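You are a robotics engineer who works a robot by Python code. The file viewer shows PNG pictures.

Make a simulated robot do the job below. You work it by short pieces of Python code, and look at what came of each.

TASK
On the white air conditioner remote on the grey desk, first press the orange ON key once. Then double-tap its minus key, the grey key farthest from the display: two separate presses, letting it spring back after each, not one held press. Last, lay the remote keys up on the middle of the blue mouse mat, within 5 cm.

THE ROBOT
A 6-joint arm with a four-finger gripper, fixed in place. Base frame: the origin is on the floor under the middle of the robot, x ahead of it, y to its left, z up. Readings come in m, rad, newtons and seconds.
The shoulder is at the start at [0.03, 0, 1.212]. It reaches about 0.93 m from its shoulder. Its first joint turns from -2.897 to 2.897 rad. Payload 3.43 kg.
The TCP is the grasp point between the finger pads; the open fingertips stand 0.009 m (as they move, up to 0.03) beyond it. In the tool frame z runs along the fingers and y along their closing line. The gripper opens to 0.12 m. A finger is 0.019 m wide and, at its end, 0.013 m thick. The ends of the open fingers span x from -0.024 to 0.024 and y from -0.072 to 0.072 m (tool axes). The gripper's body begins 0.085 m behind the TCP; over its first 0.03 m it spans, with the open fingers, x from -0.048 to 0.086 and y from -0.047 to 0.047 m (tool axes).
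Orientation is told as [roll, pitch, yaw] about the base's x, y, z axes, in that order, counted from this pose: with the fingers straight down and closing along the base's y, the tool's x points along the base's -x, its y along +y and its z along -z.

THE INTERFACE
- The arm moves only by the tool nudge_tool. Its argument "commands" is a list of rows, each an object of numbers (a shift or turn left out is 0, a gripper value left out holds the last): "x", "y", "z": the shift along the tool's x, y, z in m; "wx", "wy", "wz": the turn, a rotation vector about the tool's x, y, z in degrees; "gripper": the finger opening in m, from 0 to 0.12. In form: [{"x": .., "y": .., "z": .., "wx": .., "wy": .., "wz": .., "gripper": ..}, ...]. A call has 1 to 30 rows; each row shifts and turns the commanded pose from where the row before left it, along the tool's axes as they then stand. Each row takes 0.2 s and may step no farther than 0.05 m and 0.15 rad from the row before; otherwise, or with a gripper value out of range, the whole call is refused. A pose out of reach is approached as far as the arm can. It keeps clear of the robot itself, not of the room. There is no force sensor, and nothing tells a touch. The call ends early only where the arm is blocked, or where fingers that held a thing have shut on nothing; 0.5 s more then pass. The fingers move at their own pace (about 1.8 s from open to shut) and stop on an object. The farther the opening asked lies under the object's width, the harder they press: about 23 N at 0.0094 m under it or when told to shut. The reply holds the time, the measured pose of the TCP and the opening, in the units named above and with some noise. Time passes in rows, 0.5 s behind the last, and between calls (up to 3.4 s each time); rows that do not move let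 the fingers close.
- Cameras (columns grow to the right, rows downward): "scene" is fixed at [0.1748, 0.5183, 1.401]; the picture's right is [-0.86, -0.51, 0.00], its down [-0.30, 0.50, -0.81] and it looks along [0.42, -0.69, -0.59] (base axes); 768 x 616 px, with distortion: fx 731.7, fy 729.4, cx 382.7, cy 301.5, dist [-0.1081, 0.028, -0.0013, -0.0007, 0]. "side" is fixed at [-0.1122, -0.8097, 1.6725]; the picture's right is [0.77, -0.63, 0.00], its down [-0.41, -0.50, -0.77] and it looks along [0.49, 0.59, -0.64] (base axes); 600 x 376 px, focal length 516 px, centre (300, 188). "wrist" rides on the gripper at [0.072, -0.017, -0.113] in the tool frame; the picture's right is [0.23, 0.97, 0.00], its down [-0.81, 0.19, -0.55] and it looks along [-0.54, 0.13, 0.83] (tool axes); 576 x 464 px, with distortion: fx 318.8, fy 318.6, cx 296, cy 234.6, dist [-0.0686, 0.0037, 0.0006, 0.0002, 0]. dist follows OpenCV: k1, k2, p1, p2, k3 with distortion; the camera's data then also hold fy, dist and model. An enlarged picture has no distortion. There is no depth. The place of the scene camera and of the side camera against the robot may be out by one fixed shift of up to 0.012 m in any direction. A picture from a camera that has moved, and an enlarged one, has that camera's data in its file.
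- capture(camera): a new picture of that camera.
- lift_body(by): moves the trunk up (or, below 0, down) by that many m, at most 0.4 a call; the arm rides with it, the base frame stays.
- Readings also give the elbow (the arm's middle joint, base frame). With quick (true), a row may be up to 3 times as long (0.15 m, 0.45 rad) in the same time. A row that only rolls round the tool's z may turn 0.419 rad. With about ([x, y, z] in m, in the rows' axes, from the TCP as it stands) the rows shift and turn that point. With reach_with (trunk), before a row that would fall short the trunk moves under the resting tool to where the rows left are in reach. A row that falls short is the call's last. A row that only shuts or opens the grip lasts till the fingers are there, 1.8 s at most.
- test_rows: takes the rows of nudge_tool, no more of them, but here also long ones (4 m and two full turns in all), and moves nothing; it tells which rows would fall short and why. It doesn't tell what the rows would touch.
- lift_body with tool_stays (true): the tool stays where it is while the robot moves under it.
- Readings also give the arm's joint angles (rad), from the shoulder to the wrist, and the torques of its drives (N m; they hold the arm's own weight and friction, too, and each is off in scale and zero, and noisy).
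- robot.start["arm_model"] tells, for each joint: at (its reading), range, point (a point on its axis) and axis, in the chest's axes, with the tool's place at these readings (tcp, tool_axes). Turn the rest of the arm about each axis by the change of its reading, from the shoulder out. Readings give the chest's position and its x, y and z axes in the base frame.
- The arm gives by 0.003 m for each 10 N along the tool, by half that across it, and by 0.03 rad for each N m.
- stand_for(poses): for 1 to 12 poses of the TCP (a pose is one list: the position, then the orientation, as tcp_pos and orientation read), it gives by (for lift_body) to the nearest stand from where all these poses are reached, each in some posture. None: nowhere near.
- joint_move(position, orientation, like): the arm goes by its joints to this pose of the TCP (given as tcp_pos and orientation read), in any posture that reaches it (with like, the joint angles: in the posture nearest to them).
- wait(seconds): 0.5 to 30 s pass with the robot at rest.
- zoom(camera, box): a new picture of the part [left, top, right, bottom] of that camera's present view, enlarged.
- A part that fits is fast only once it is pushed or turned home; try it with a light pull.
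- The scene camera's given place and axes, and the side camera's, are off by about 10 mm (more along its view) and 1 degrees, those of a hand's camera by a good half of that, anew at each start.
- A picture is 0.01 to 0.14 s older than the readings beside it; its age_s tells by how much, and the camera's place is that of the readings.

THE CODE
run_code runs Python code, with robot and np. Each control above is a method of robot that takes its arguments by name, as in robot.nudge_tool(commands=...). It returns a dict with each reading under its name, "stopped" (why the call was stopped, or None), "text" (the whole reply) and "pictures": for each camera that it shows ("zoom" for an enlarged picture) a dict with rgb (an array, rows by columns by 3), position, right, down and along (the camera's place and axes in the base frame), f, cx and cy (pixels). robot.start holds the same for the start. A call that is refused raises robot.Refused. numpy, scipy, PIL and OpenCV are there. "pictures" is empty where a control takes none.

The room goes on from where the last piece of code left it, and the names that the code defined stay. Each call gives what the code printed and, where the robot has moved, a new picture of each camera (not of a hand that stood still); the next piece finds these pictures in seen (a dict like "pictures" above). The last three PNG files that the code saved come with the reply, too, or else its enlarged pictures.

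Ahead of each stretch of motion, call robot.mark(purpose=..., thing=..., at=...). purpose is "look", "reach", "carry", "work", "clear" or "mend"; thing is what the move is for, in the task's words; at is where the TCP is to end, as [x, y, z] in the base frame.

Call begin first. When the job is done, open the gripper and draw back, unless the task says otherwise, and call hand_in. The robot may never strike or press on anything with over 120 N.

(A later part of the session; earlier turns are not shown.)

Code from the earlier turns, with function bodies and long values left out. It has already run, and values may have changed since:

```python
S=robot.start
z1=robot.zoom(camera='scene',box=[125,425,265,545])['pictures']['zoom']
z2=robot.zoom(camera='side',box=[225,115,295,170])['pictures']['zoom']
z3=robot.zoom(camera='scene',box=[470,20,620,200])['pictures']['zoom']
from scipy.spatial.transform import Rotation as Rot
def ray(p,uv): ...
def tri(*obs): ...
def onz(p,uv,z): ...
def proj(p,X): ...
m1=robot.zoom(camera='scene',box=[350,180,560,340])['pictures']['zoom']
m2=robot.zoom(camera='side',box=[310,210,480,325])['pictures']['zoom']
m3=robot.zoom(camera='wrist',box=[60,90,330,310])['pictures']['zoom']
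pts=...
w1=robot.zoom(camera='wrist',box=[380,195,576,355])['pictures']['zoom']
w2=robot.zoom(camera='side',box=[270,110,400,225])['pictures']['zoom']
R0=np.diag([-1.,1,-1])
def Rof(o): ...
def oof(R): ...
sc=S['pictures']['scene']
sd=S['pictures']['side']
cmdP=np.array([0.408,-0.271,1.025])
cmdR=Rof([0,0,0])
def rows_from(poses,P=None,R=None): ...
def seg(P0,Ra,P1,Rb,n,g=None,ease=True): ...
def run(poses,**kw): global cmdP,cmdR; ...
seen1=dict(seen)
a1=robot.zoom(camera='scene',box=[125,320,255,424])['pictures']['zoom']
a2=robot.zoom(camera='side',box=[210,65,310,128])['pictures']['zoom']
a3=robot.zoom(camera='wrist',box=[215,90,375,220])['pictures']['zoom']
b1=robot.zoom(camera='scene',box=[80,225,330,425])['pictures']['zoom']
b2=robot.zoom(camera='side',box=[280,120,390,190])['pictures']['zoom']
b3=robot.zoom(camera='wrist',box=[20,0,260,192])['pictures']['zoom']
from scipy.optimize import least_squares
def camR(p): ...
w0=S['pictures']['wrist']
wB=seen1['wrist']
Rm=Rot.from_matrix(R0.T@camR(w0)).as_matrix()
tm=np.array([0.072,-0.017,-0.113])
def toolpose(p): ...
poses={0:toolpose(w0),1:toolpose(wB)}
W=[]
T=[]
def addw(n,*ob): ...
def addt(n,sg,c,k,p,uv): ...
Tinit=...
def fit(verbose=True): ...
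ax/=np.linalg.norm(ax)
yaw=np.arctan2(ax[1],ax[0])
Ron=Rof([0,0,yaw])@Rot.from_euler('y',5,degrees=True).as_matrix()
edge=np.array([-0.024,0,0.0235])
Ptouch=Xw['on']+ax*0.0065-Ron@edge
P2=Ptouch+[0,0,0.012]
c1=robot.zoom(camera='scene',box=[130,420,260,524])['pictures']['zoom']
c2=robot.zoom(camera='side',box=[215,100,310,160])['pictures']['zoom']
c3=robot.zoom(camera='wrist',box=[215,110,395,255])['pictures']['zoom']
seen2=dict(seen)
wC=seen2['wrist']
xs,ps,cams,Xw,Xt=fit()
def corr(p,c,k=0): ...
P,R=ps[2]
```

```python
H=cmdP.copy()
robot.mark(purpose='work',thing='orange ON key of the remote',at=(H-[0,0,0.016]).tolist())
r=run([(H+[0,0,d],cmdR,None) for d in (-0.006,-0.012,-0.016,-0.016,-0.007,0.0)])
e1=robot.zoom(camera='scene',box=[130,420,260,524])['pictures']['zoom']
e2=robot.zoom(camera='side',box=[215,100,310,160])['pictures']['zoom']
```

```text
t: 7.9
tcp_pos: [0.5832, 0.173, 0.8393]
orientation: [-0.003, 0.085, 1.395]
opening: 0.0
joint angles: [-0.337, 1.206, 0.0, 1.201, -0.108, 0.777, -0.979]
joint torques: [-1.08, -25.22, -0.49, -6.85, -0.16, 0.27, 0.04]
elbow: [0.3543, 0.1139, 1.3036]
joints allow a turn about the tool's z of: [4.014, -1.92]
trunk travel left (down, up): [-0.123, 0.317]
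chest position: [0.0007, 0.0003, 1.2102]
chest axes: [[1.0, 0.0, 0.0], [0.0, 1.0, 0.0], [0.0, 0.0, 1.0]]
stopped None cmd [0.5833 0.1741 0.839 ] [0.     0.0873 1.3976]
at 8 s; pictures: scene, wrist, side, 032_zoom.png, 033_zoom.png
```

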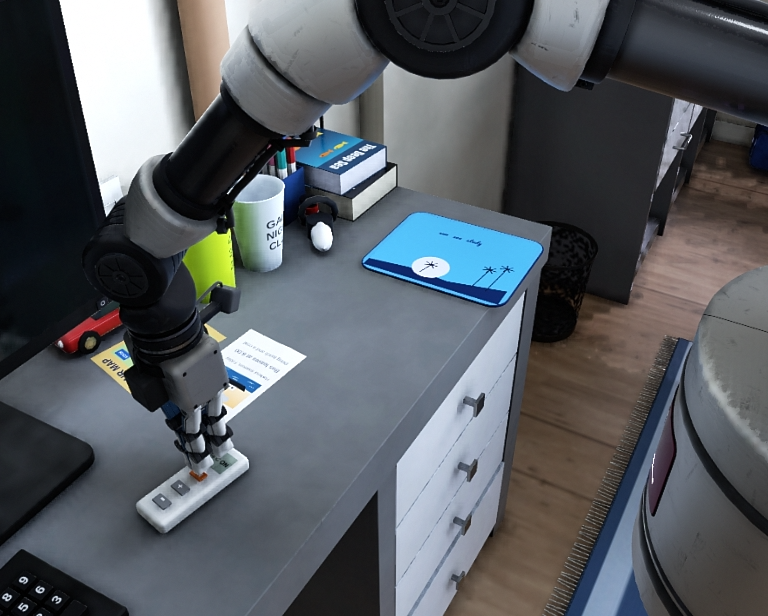

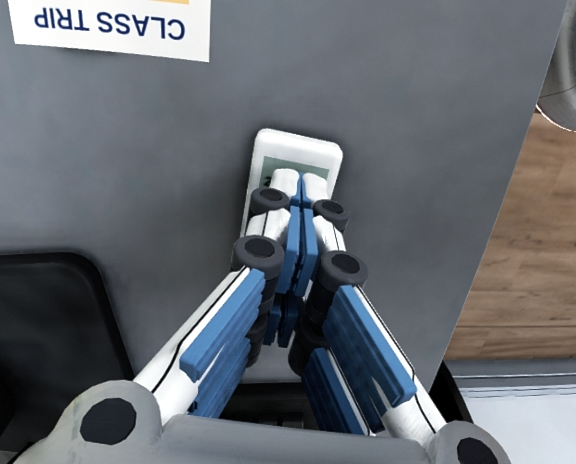

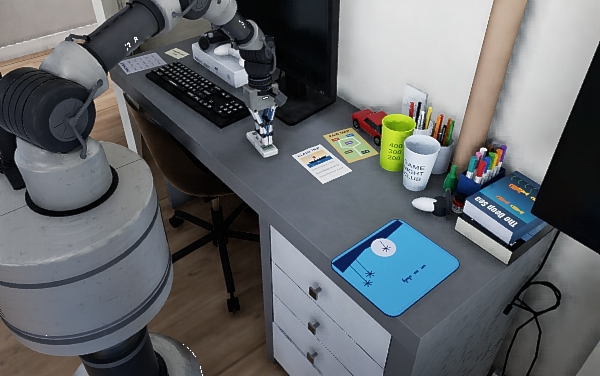

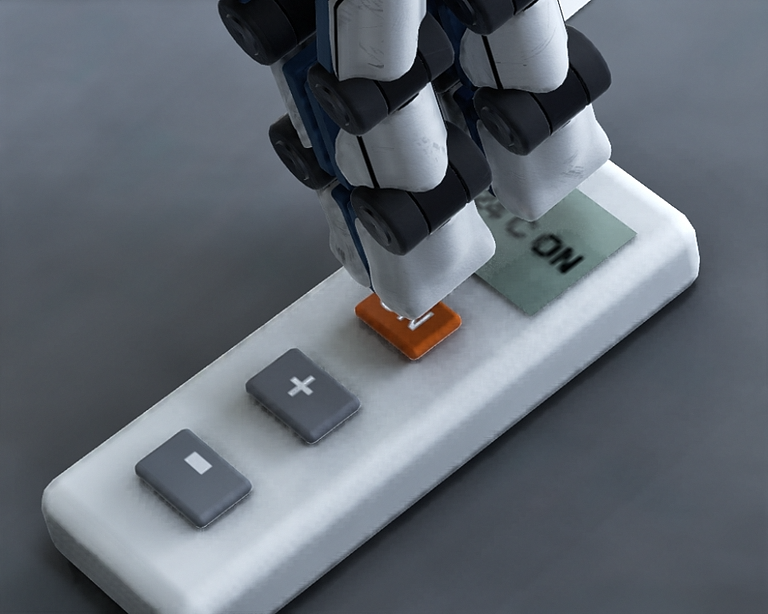

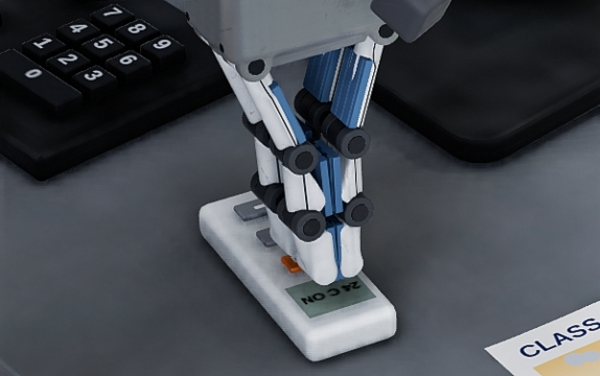

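```python
Rmi=Rof([0,0,yaw])@Rot.from_euler('y',-5,degrees=True).as_matrix()
P3=Xw['minus']-ax*0.0045-Rmi@np.array([0.024,0,0.0231]); P3[2]=0.837
print(P3)
robot.mark(purpose='reach',thing='minus key of the remote',at=P3.tolist())
r=run(seg(cmdP,cmdR,P3,Rmi,6))
g1=robot.zoom(camera='scene',box=[115,430,255,542])['pictures']['zoom']
g2=robot.zoom(camera='side',box=[210,100,305,160])['pictures']['zoom']
g3=robot.zoom(camera='wrist',box=[180,10,440,220])['pictures']['zoom']
print(toolpose(g3)[0],oof(toolpose(g3)[1]))
```

```text
[0.597  0.2535 0.837 ]
t: 9.6
tcp_pos: [0.5983, 0.2541, 0.8345]
orientation: [-0.001, -0.086, 1.397]
opening: 0.0
joint angles: [-0.393, 1.269, 0.0, 1.063, 0.103, 0.764, -1.077]
joint torques: [-0.66, -27.36, -0.35, -6.96, 0.11, -0.11, 0.02]
elbow: [0.3517, 0.1322, 1.2794]
joints allow a turn about the tool's z of: [4.014, -1.92]
trunk travel left (down, up): [-0.123, 0.317]
chest position: [0.0007, 0.0003, 1.2102]
chest axes: [[1.0, 0.0, 0.0], [0.0, 1.0, 0.0], [0.0, 0.0, 1.0]]
stopped None cmd [0.597  0.2535 0.837 ] [ 0.     -0.0873  1.3976]
[0.5972 0.2535 0.8369] [ 0.0003 -0.0861  1.3974]
at 10 s; pictures: scene, wrist, side, 036_zoom.png, 037_zoom.png, 038_zoom.png
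```

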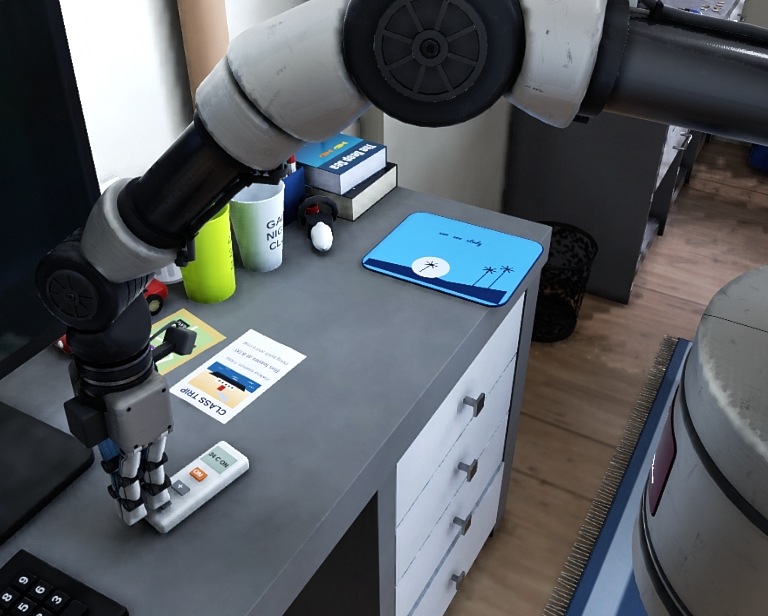

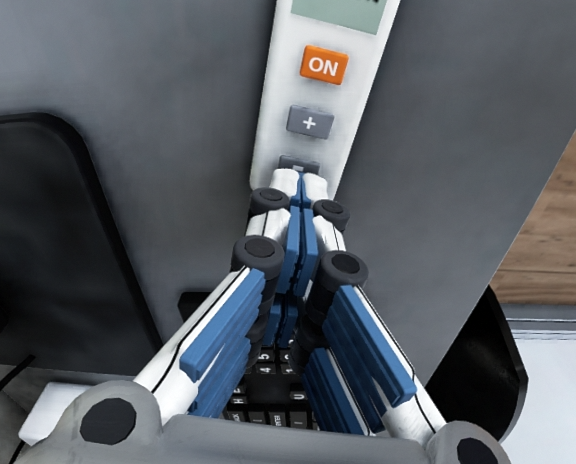

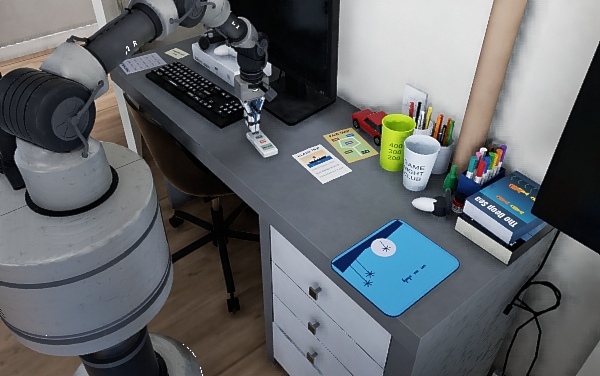

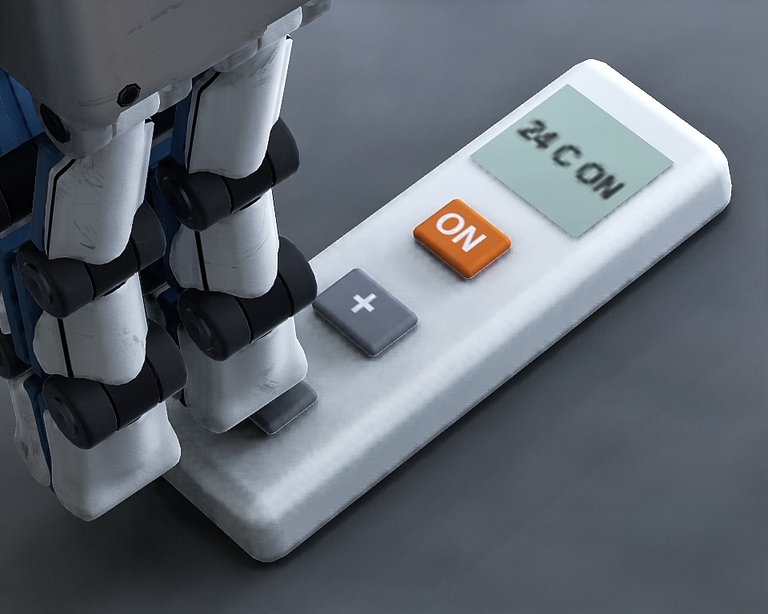

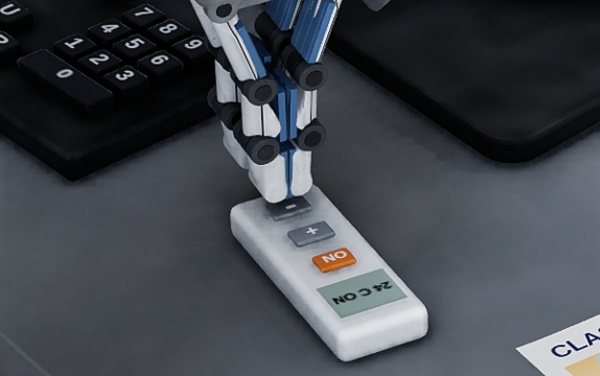

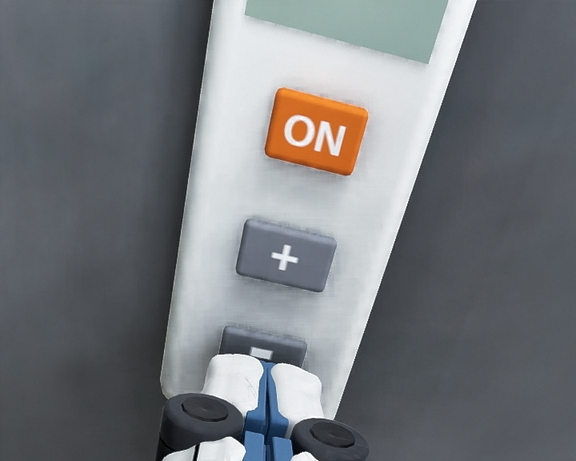

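```python
H=cmdP.copy()
def atz(z): return np.array([H[0],H[1],z])
robot.mark(purpose='work',thing='minus key of the remote',at=atz(0.822).tolist())
r=run([(atz(z),cmdR,None) for z in (0.831,0.822,0.822,0.837,0.831,0.822,0.822,0.835,0.845)])
h1=robot.zoom(camera='scene',box=[115,430,255,542])['pictures']['zoom']
h2=robot.zoom(camera='side',box=[210,100,305,160])['pictures']['zoom']
h3=robot.zoom(camera='wrist',box=[180,0,440,210])['pictures']['zoom']
```

```text
t: 11.8
tcp_pos: [0.5979, 0.2538, 0.8435]
orientation: [-0.001, -0.088, 1.397]
opening: 0.0
joint angles: [-0.393, 1.248, 0.0, 1.079, 0.103, 0.77, -1.077]
joint torques: [-0.88, -26.42, -0.5, -7.34, -0.07, 0.05, 0.14]
elbow: [0.3504, 0.1319, 1.285]
joints allow a turn about the tool's z of: [4.014, -1.92]
trunk travel left (down, up): [-0.123, 0.317]
chest position: [0.0007, 0.0003, 1.2102]
chest axes: [[1.0, 0.0, 0.0], [0.0, 1.0, 0.0], [0.0, 0.0, 1.0]]
stopped None cmd [0.597  0.2535 0.845 ] [ 0.     -0.0873  1.3976]
at 12 s; pictures: scene, wrist, side, 041_zoom.png, 042_zoom.png, 043_zoom.png
```

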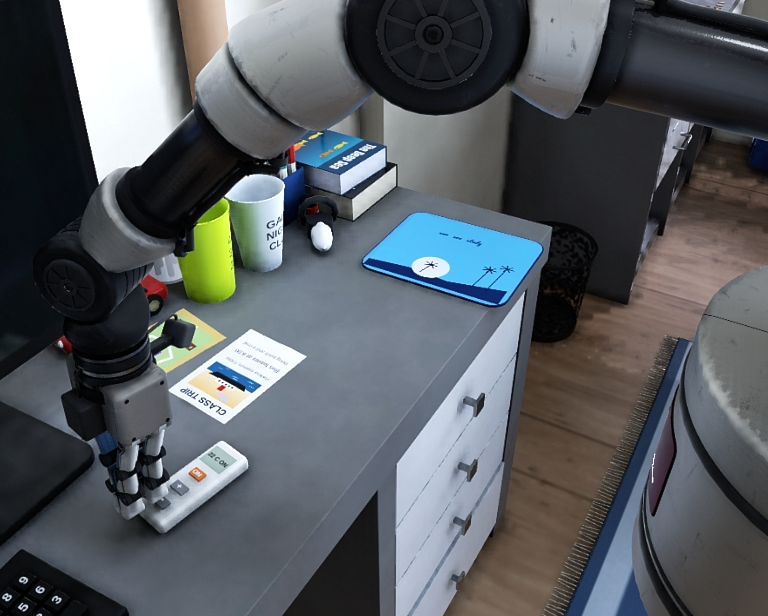

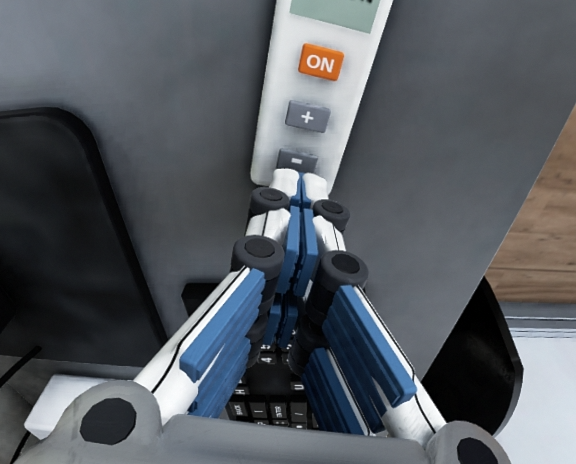

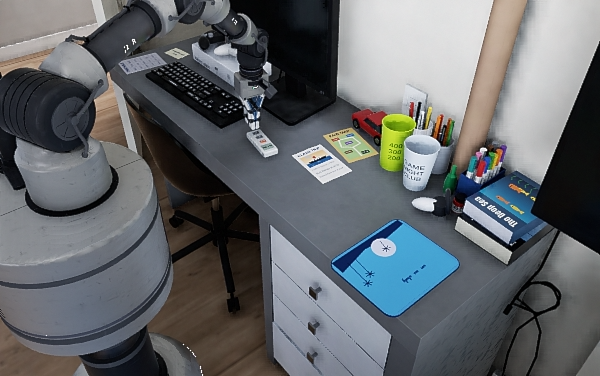

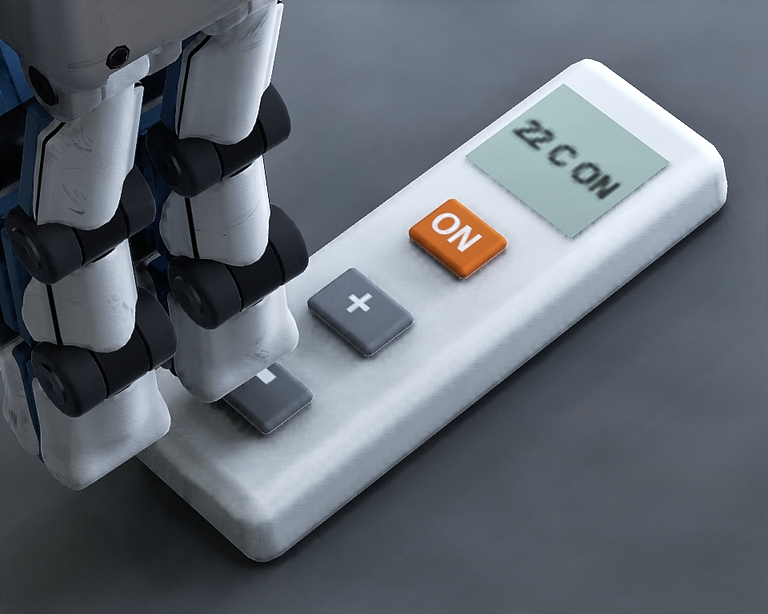

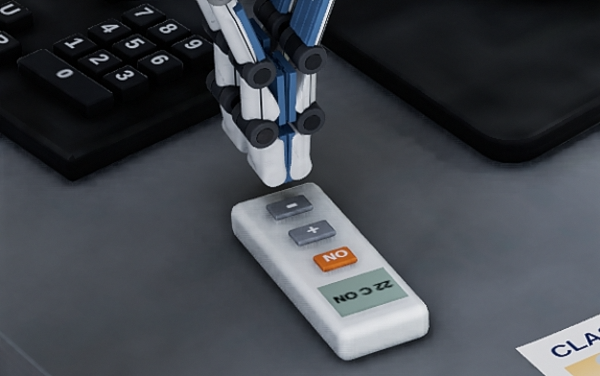

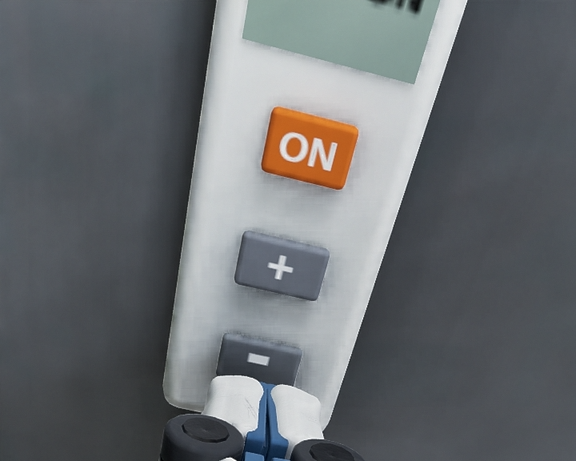

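```python
hc=corr(h1,'sc')
on=onz(hc,(458,233),0.8025); pl=onz(hc,(360,306),0.8025);print(on,pl)
ay=np.array([ax[1],-ax[0],0])
for uv,z in [((585,58),.798),((716,150),.798),((727,175),.795),((725,205),.784),((260,561),.783),((500,123),.798),((310,256),.798),((500,381),.783),((200,512),.783),((650,98),.798)]:
    X=onz(hc,uv,z);print(uv,X,round((X-on)@ax,4),round((X-on)@ay,4))
mc=corr(m1,'sc'); ms=corr(m2,'sd')
print([onz(mc,uv,0.786) for uv in [(135,224),(475,186),(640,368),(290,410)]])
print([onz(ms,uv,0.786) for uv in [(420,98),(415,270),(180,268),(195,97)]])
```

```text
[0.5864 0.1895 0.8025] [0.5905 0.2131 0.8025]
(585, 58) [0.5989 0.1374 0.798 ] -0.0492 0.0213
(716, 150) [0.5585 0.1433 0.798 ] -0.0503 -0.0195
(727, 175) [0.5543 0.1456 0.795 ] -0.0488 -0.0241
(725, 205) [0.5567 0.1452 0.784 ] -0.0487 -0.0217
(260, 561) [0.5783 0.2579 0.783 ] 0.0661 -0.0198
(500, 123) [0.6022 0.1603 0.798 ] -0.026 0.0206
(310, 256) [0.6114 0.2065 0.798 ] 0.021 0.0216
(500, 381) [0.5673 0.2028 0.783 ] 0.0098 -0.0211
(200, 512) [0.5963 0.2557 0.783 ] 0.0669 -0.0017
(650, 98) [0.5796 0.1391 0.798 ] -0.0507 0.002
[array([ 0.6695, -0.3512,  0.786 ]), array([ 0.5522, -0.4577,  0.786 ]), array([ 0.4326, -0.3568,  0.786 ]), array([ 0.543, -0.258,  0.786])]
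[array([ 0.6733, -0.363 ,  0.786 ]), array([ 0.5502, -0.4615,  0.786 ]), array([ 0.4324, -0.3647,  0.786 ]), array([ 0.5477, -0.261 ,  0.786 ])]
at 12 s; pictures: none, as the robot has not moved
```

```python
Rg=Rof([0,0,yaw])
G=on+0.008*ax;G[2]=0.8125
path=seg(cmdP,cmdR,np.array([G[0],G[1],0.845]),Rg,7,g=0.075)
path[-1]=(path[-1][0]-[0,0,0.002],Rg,0.075)
path+=[(np.array([G[0],G[1],z]),Rg,0.075) for z in (0.836,0.826,0.817,0.8125)]
robot.mark(purpose='reach',thing='white air conditioner remote',at=G.tolist())
r=run(path)
i1=robot.zoom(camera='scene',box=[115,410,275,538])['pictures']['zoom']
i2=robot.zoom(camera='side',box=[210,100,310,163])['pictures']['zoom']
print(toolpose(r['pictures']['wrist'])[0] if 'wrist' in r['pictures'] else None)
```

```text
t: 14.4
tcp_pos: [0.5899, 0.1978, 0.8126]
orientation: [0.004, -0.005, 1.393]
opening: 0.0747
joint angles: [-0.337, 1.274, 0.0, 1.143, 0.009, 0.726, -1.065]
joint torques: [-0.84, -26.37, -0.94, -6.41, -0.04, 0.01, 0.06]
elbow: [0.3572, 0.1141, 1.2791]
joints allow a turn about the tool's z of: [4.014, -1.92]
trunk travel left (down, up): [-0.123, 0.317]
chest position: [0.0008, 0.0003, 1.2102]
chest axes: [[1.0, 0.0, -0.0001], [0.0, 1.0, 0.0], [0.0001, 0.0, 1.0]]
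stopped None cmd [0.5878 0.1973 0.8125] [0.     0.     1.3976]
None
at 14 s; pictures: scene, wrist, side, 046_zoom.png, 047_zoom.png
```

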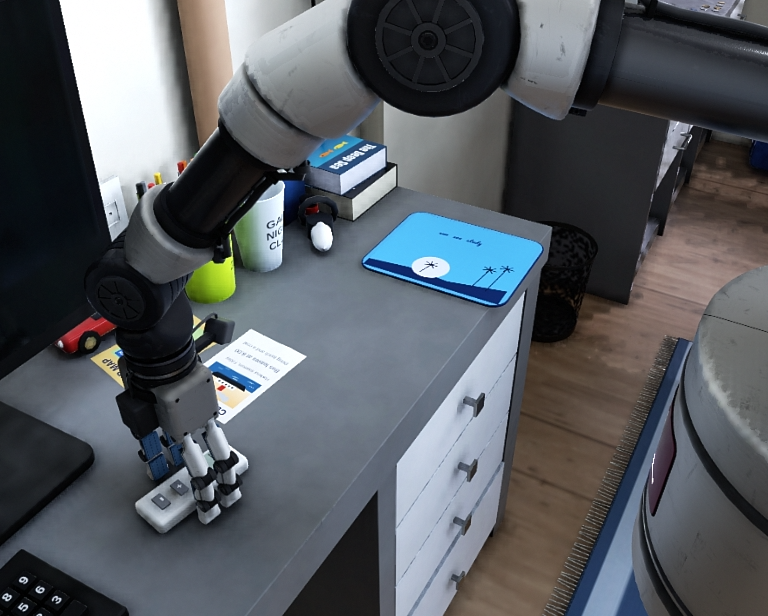

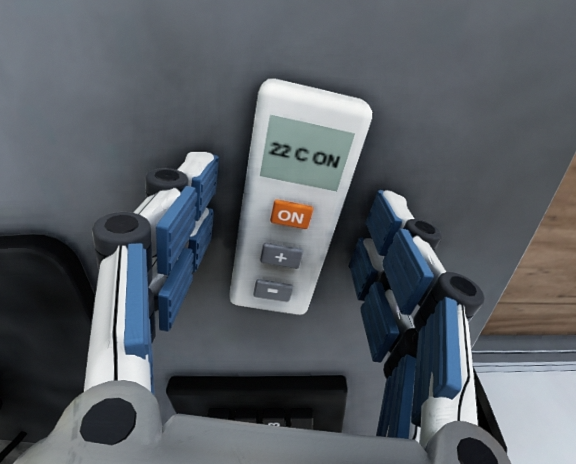

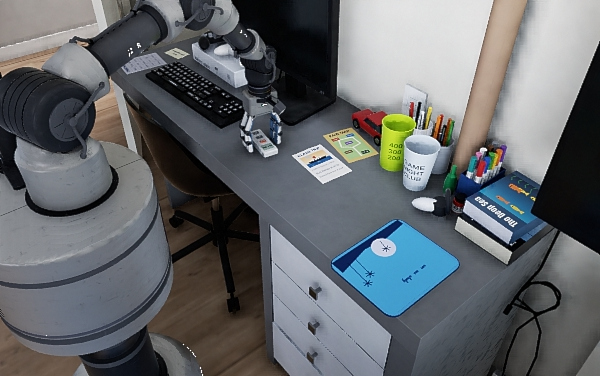

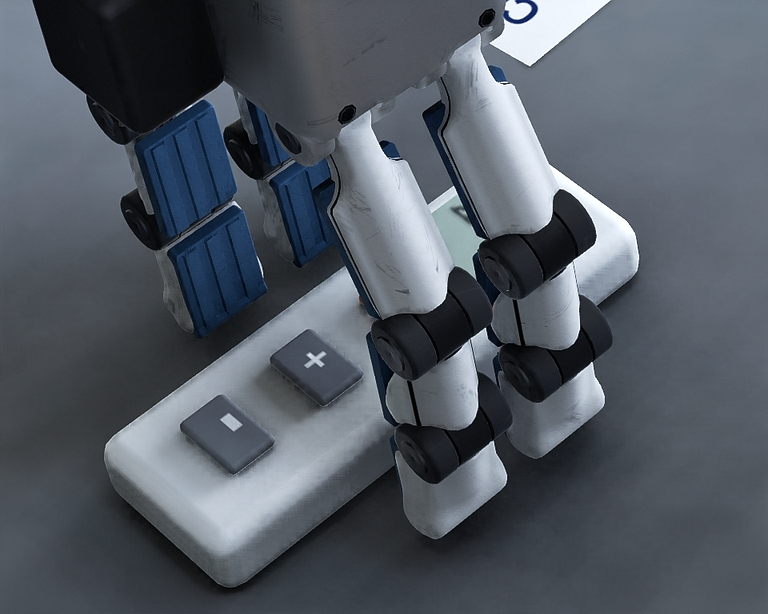

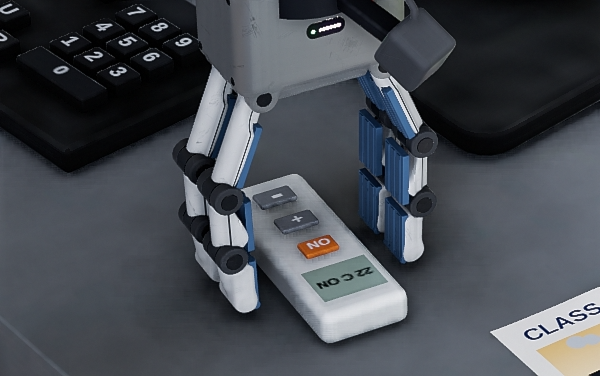

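```python
r=run([(cmdP,cmdR,0.035)])
if 0.038<r['opening']<0.05:
    M=np.array([0.552,-0.359,0.8172])
    robot.mark(purpose='carry',thing='white air conditioner remote',at=M.tolist())
    r=run([(G+d,Rg,None) for d in ([0,0,0.005],[0,-0.001,0.017],[0,-0.005,0.033])])
    j1=robot.zoom(camera='scene',box=[115,400,275,528])['pictures']['zoom']
    j2=robot.zoom(camera='side',box=[210,95,310,158])['pictures']['zoom']
```

```text
t: 15.4
tcp_pos: [0.5898, 0.1978, 0.8128]
orientation: [-0.001, 0.003, 1.396]
opening: 0.0461
joint angles: [-0.34, 1.272, 0.0, 1.145, -0.003, 0.723, -1.051]
joint torques: [-1.05, -25.66, -1.08, -6.84, -0.03, 0.18, 0.03]
elbow: [0.3602, 0.1164, 1.2794]
joints allow a turn about the tool's z of: [4.014, -1.92]
trunk travel left (down, up): [-0.123, 0.317]
chest position: [0.0007, 0.0003, 1.2102]
chest axes: [[1.0, 0.0, 0.0], [0.0, 1.0, 0.0], [0.0, 0.0, 1.0]]
stopped None cmd [0.5878 0.1973 0.8125] [0.     0.     1.3976]
t: 16.5
tcp_pos: [0.5891, 0.1926, 0.8444]
orientation: [-0.001, 0.003, 1.396]
opening: 0.0461
joint angles: [-0.333, 1.192, 0.0, 1.204, -0.003, 0.744, -1.059]
joint torques: [-1.28, -26.62, -0.71, -6.89, -0.18, 0.06, 0.07]
elbow: [0.3537, 0.1132, 1.3062]
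joints allow a turn about the tool's z of: [4.014, -1.92]
trunk travel left (down, up): [-0.123, 0.317]
chest position: [0.0008, 0.0004, 1.2102]
chest axes: [[1.0, 0.0, -0.0001], [0.0, 1.0, -0.0001], [0.0001, 0.0001, 1.0]]
stopped None cmd [0.5878 0.1923 0.8455] [0.     0.     1.3976]
at 16 s; pictures: scene, wrist, side, 051_zoom.png, 052_zoom.png
```

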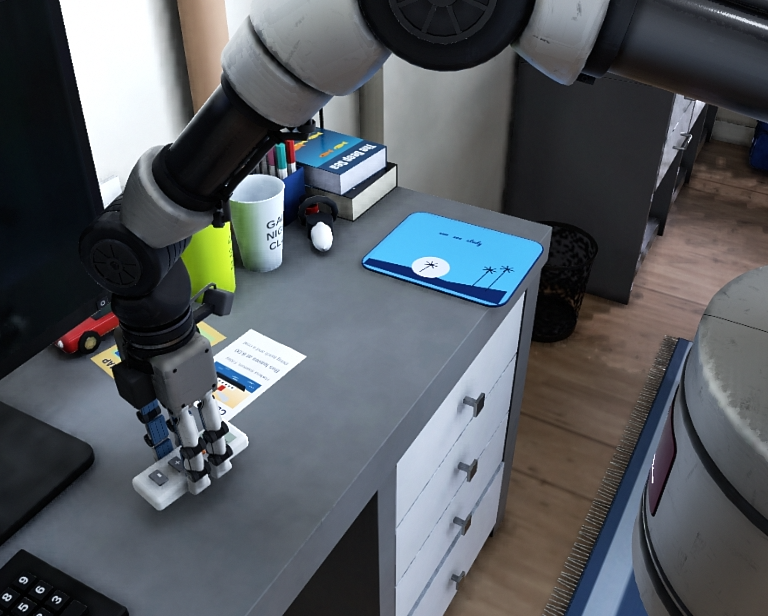

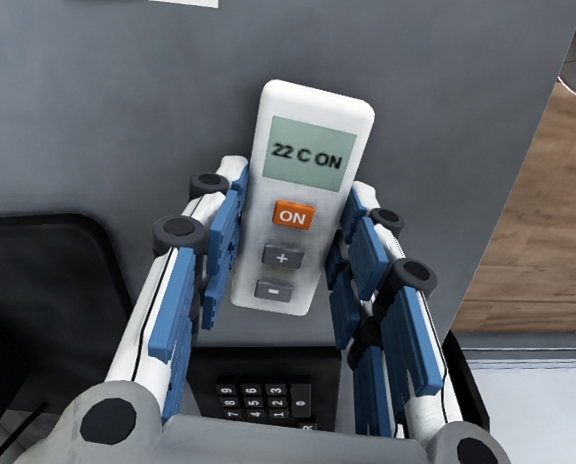

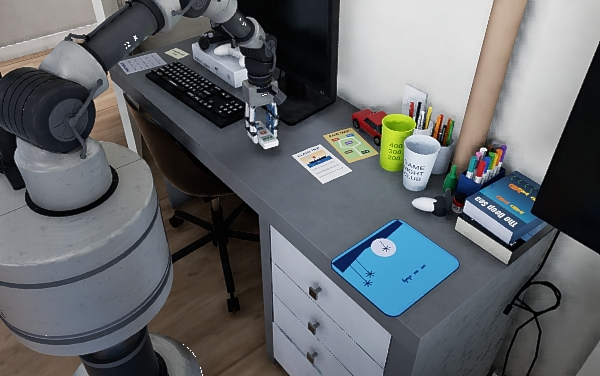

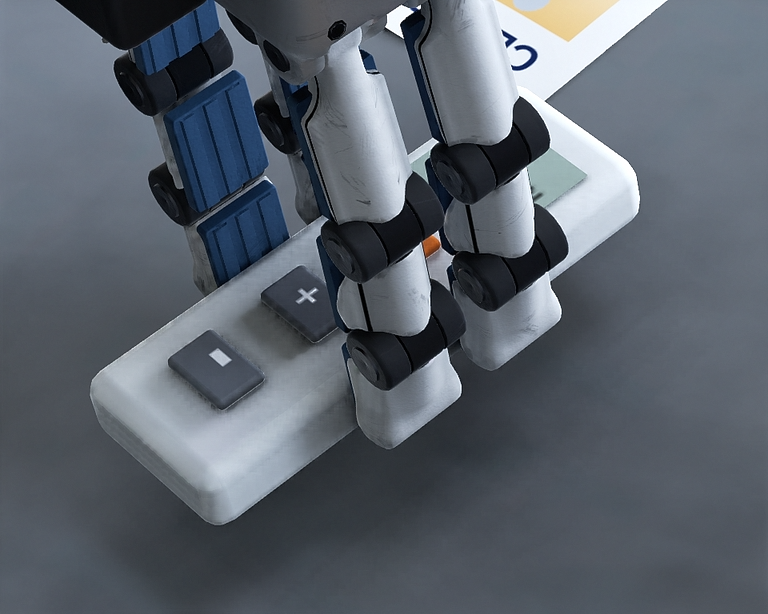

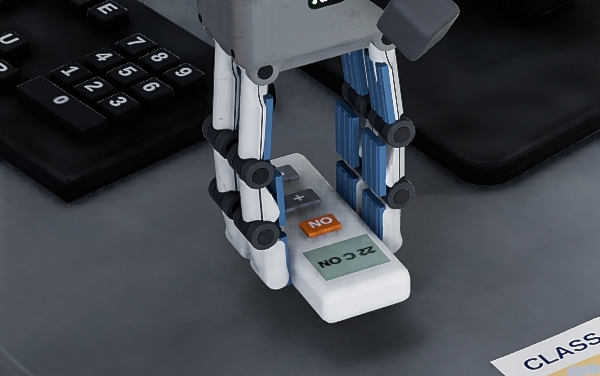

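```python
tv=tri((corr(sc,'sc'),(452,56)),(corr(sd,'sd'),(533,213)));print('screen corner',tv)
M=np.array([0.552,-0.359,0.816])
A=cmdP.copy();E=M+[0,0,0.012]
B=A+[0,-0.04,0.05];C=E+[0,0.0,0.075]
path=[]
n=19
for i in range(1,n+1):
    t=i/n
    path.append(((1-t)**3*A+3*(1-t)**2*t*B+3*(1-t)*t*t*C+t**3*E,Rg,None))
path+=[(M+[0,0,d],Rg,None) for d in (0.006,0.002,0.0)]
tt=robot.test_rows(commands=rows_from(path))['text'];print(tt)
if 'every row' in tt and tv[0][1]<-0.52:
    r=run(path)
    k1=robot.zoom(camera='scene',box=[350,180,560,340])['pictures']['zoom']
    k2=robot.zoom(camera='side',box=[310,210,480,325])['pictures']['zoom']
```

```text
screen corner (array([ 0.6638, -0.5565,  1.024 ]), [0.0033, 0.0033])
every row is in reach
t: 21.2
tcp_pos: [0.5527, -0.3592, 0.8161]
orientation: [-0.001, 0.003, 1.396]
opening: 0.0461
joint angles: [0.602, 1.396, 0.0, 0.841, -0.002, 0.901, -1.997]
joint torques: [-1.3, -28.27, -0.36, -7.5, -0.02, 0.02, 0.02]
elbow: [0.3221, -0.2019, 1.2367]
joints allow a turn about the tool's z of: [4.887, -0.873]
trunk travel left (down, up): [-0.123, 0.317]
chest position: [0.0008, 0.0002, 1.2102]
chest axes: [[1.0, 0.0, -0.0001], [0.0, 1.0, 0.0001], [0.0001, -0.0001, 1.0]]
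stopped None cmd [ 0.552 -0.359  0.816] [0.     0.     1.3976]
at 21 s; pictures: scene, wrist, side, 056_zoom.png, 057_zoom.png
```

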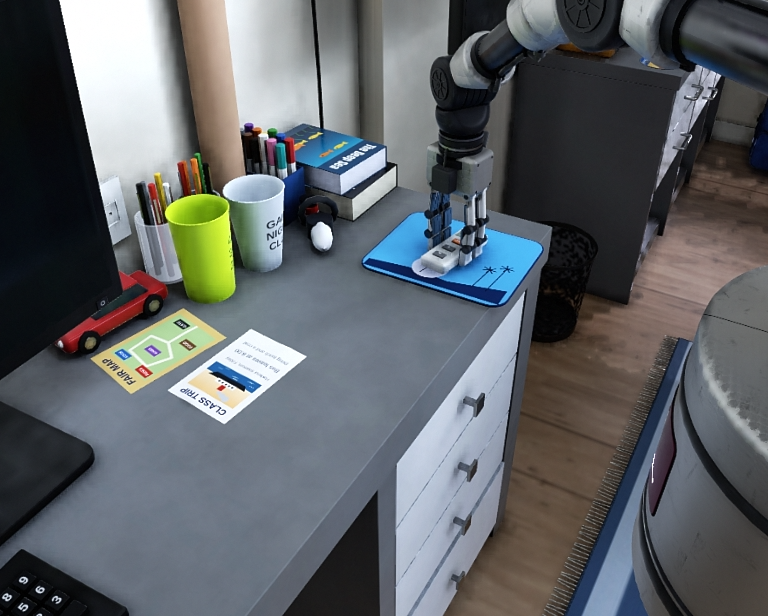

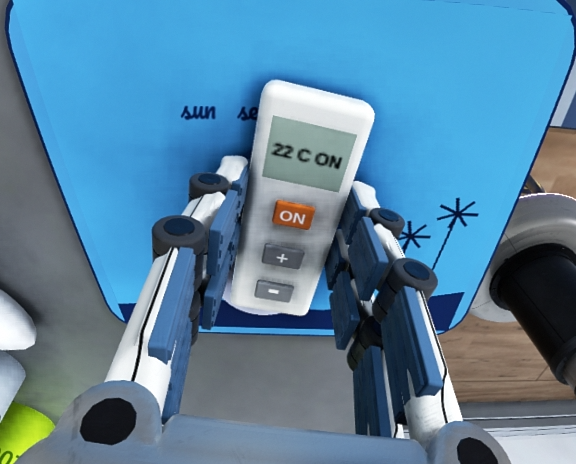

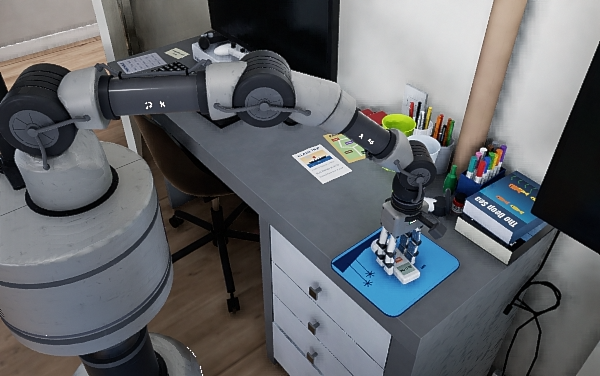

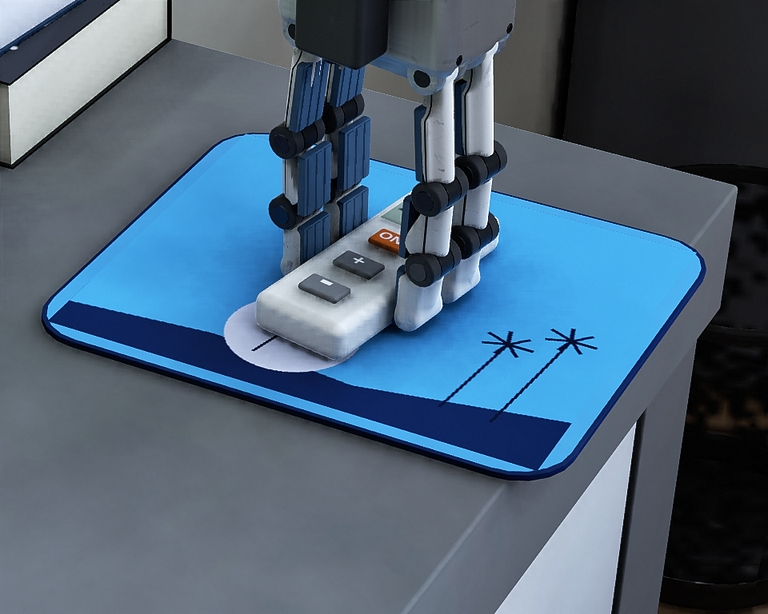

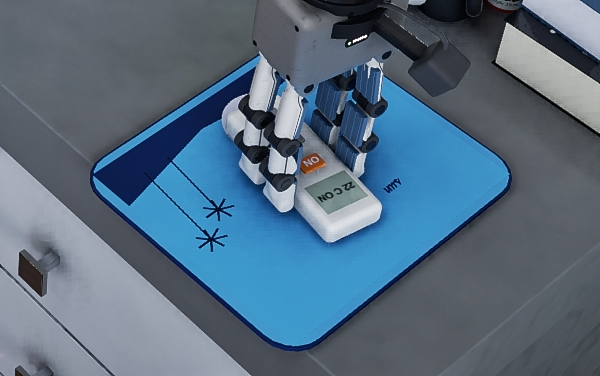

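```python
U=M+[-0.04,0.02,0.14]
robot.mark(purpose='clear',thing='white air conditioner remote',at=U.tolist())
path=[(M,Rg,0.075)]+[(M+d,Rg,0.12) for d in ([0,0,0.008],[0,0,0.025],[-0.003,0.001,0.05],[-0.011,0.005,0.078],[-0.022,0.011,0.104],[-0.032,0.016,0.124],[-0.038,0.019,0.136],[-0.04,0.02,0.14])]
r=run(path)
l1=robot.zoom(camera='scene',box=[350,180,560,340])['pictures']['zoom']
l2=robot.zoom(camera='side',box=[310,210,480,325])['pictures']['zoom']
im=l1['rgb'].astype(int);m=(im[...,0]>170)&(im[...,1]<150)&(im[...,2]<80)
v,u=np.nonzero(m);o=onz(corr(l1,'sc'),(u.mean(),v.mean()),0.8055);c=o+0.008*ax
print('remote centre',c,'offset from mat middle',np.linalg.norm(c[:2]-[0.552,-0.359]))
```

```text
t: 24.2
tcp_pos: [0.5145, -0.3391, 0.955]
orientation: [-0.001, 0.003, 1.396]
opening: 0.1195
joint angles: [0.611, 0.97, 0.0, 1.283, -0.002, 0.885, -2.005]
joint torques: [-1.33, -24.6, -0.6, -7.27, -0.13, 0.12, 0.12]
elbow: [0.2898, -0.1814, 1.3819]
joints allow a turn about the tool's z of: [4.887, -0.873]
trunk travel left (down, up): [-0.123, 0.317]
chest position: [0.0007, 0.0003, 1.2102]
chest axes: [[1.0, 0.0, 0.0], [0.0, 1.0, 0.0], [0.0, 0.0, 1.0]]
stopped None cmd [ 0.512 -0.339  0.956] [0.     0.     1.3976]
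remote centre [ 0.5511 -0.3582  0.8055] offset from mat middle 0.0012026069284267998
at 24 s; pictures: scene, wrist, side, 060_zoom.png, 061_zoom.png
```

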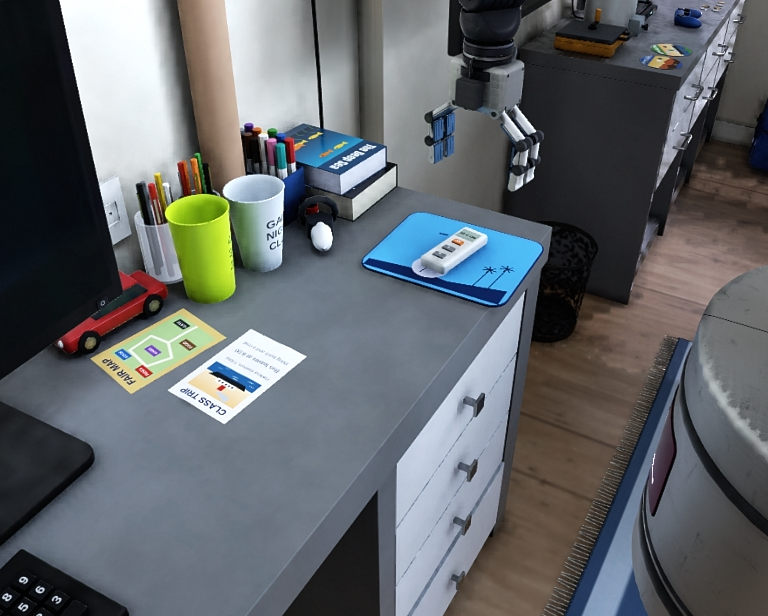

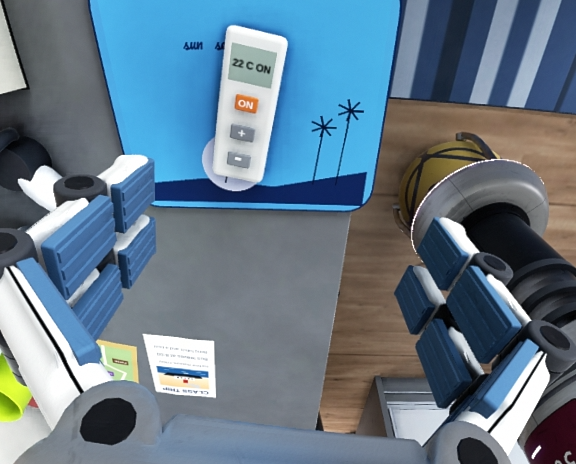

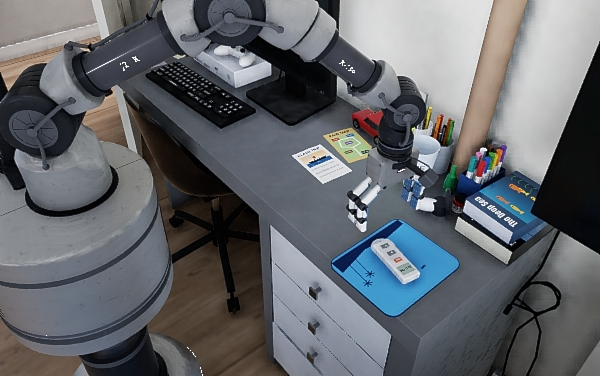

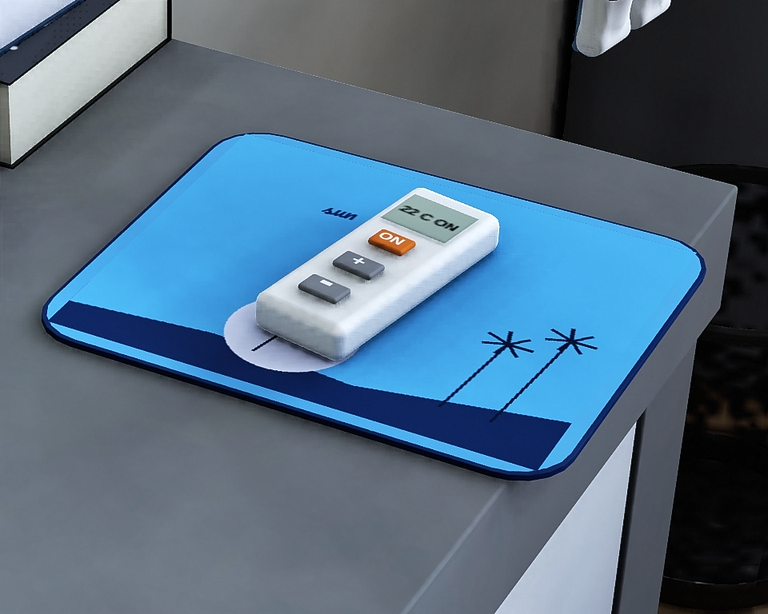

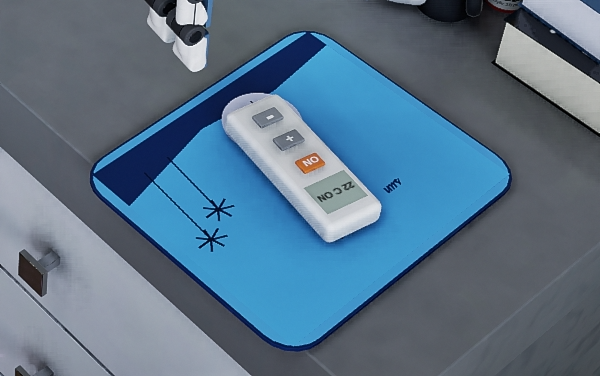

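Request:
hand_in()

```text
Handed in.
```

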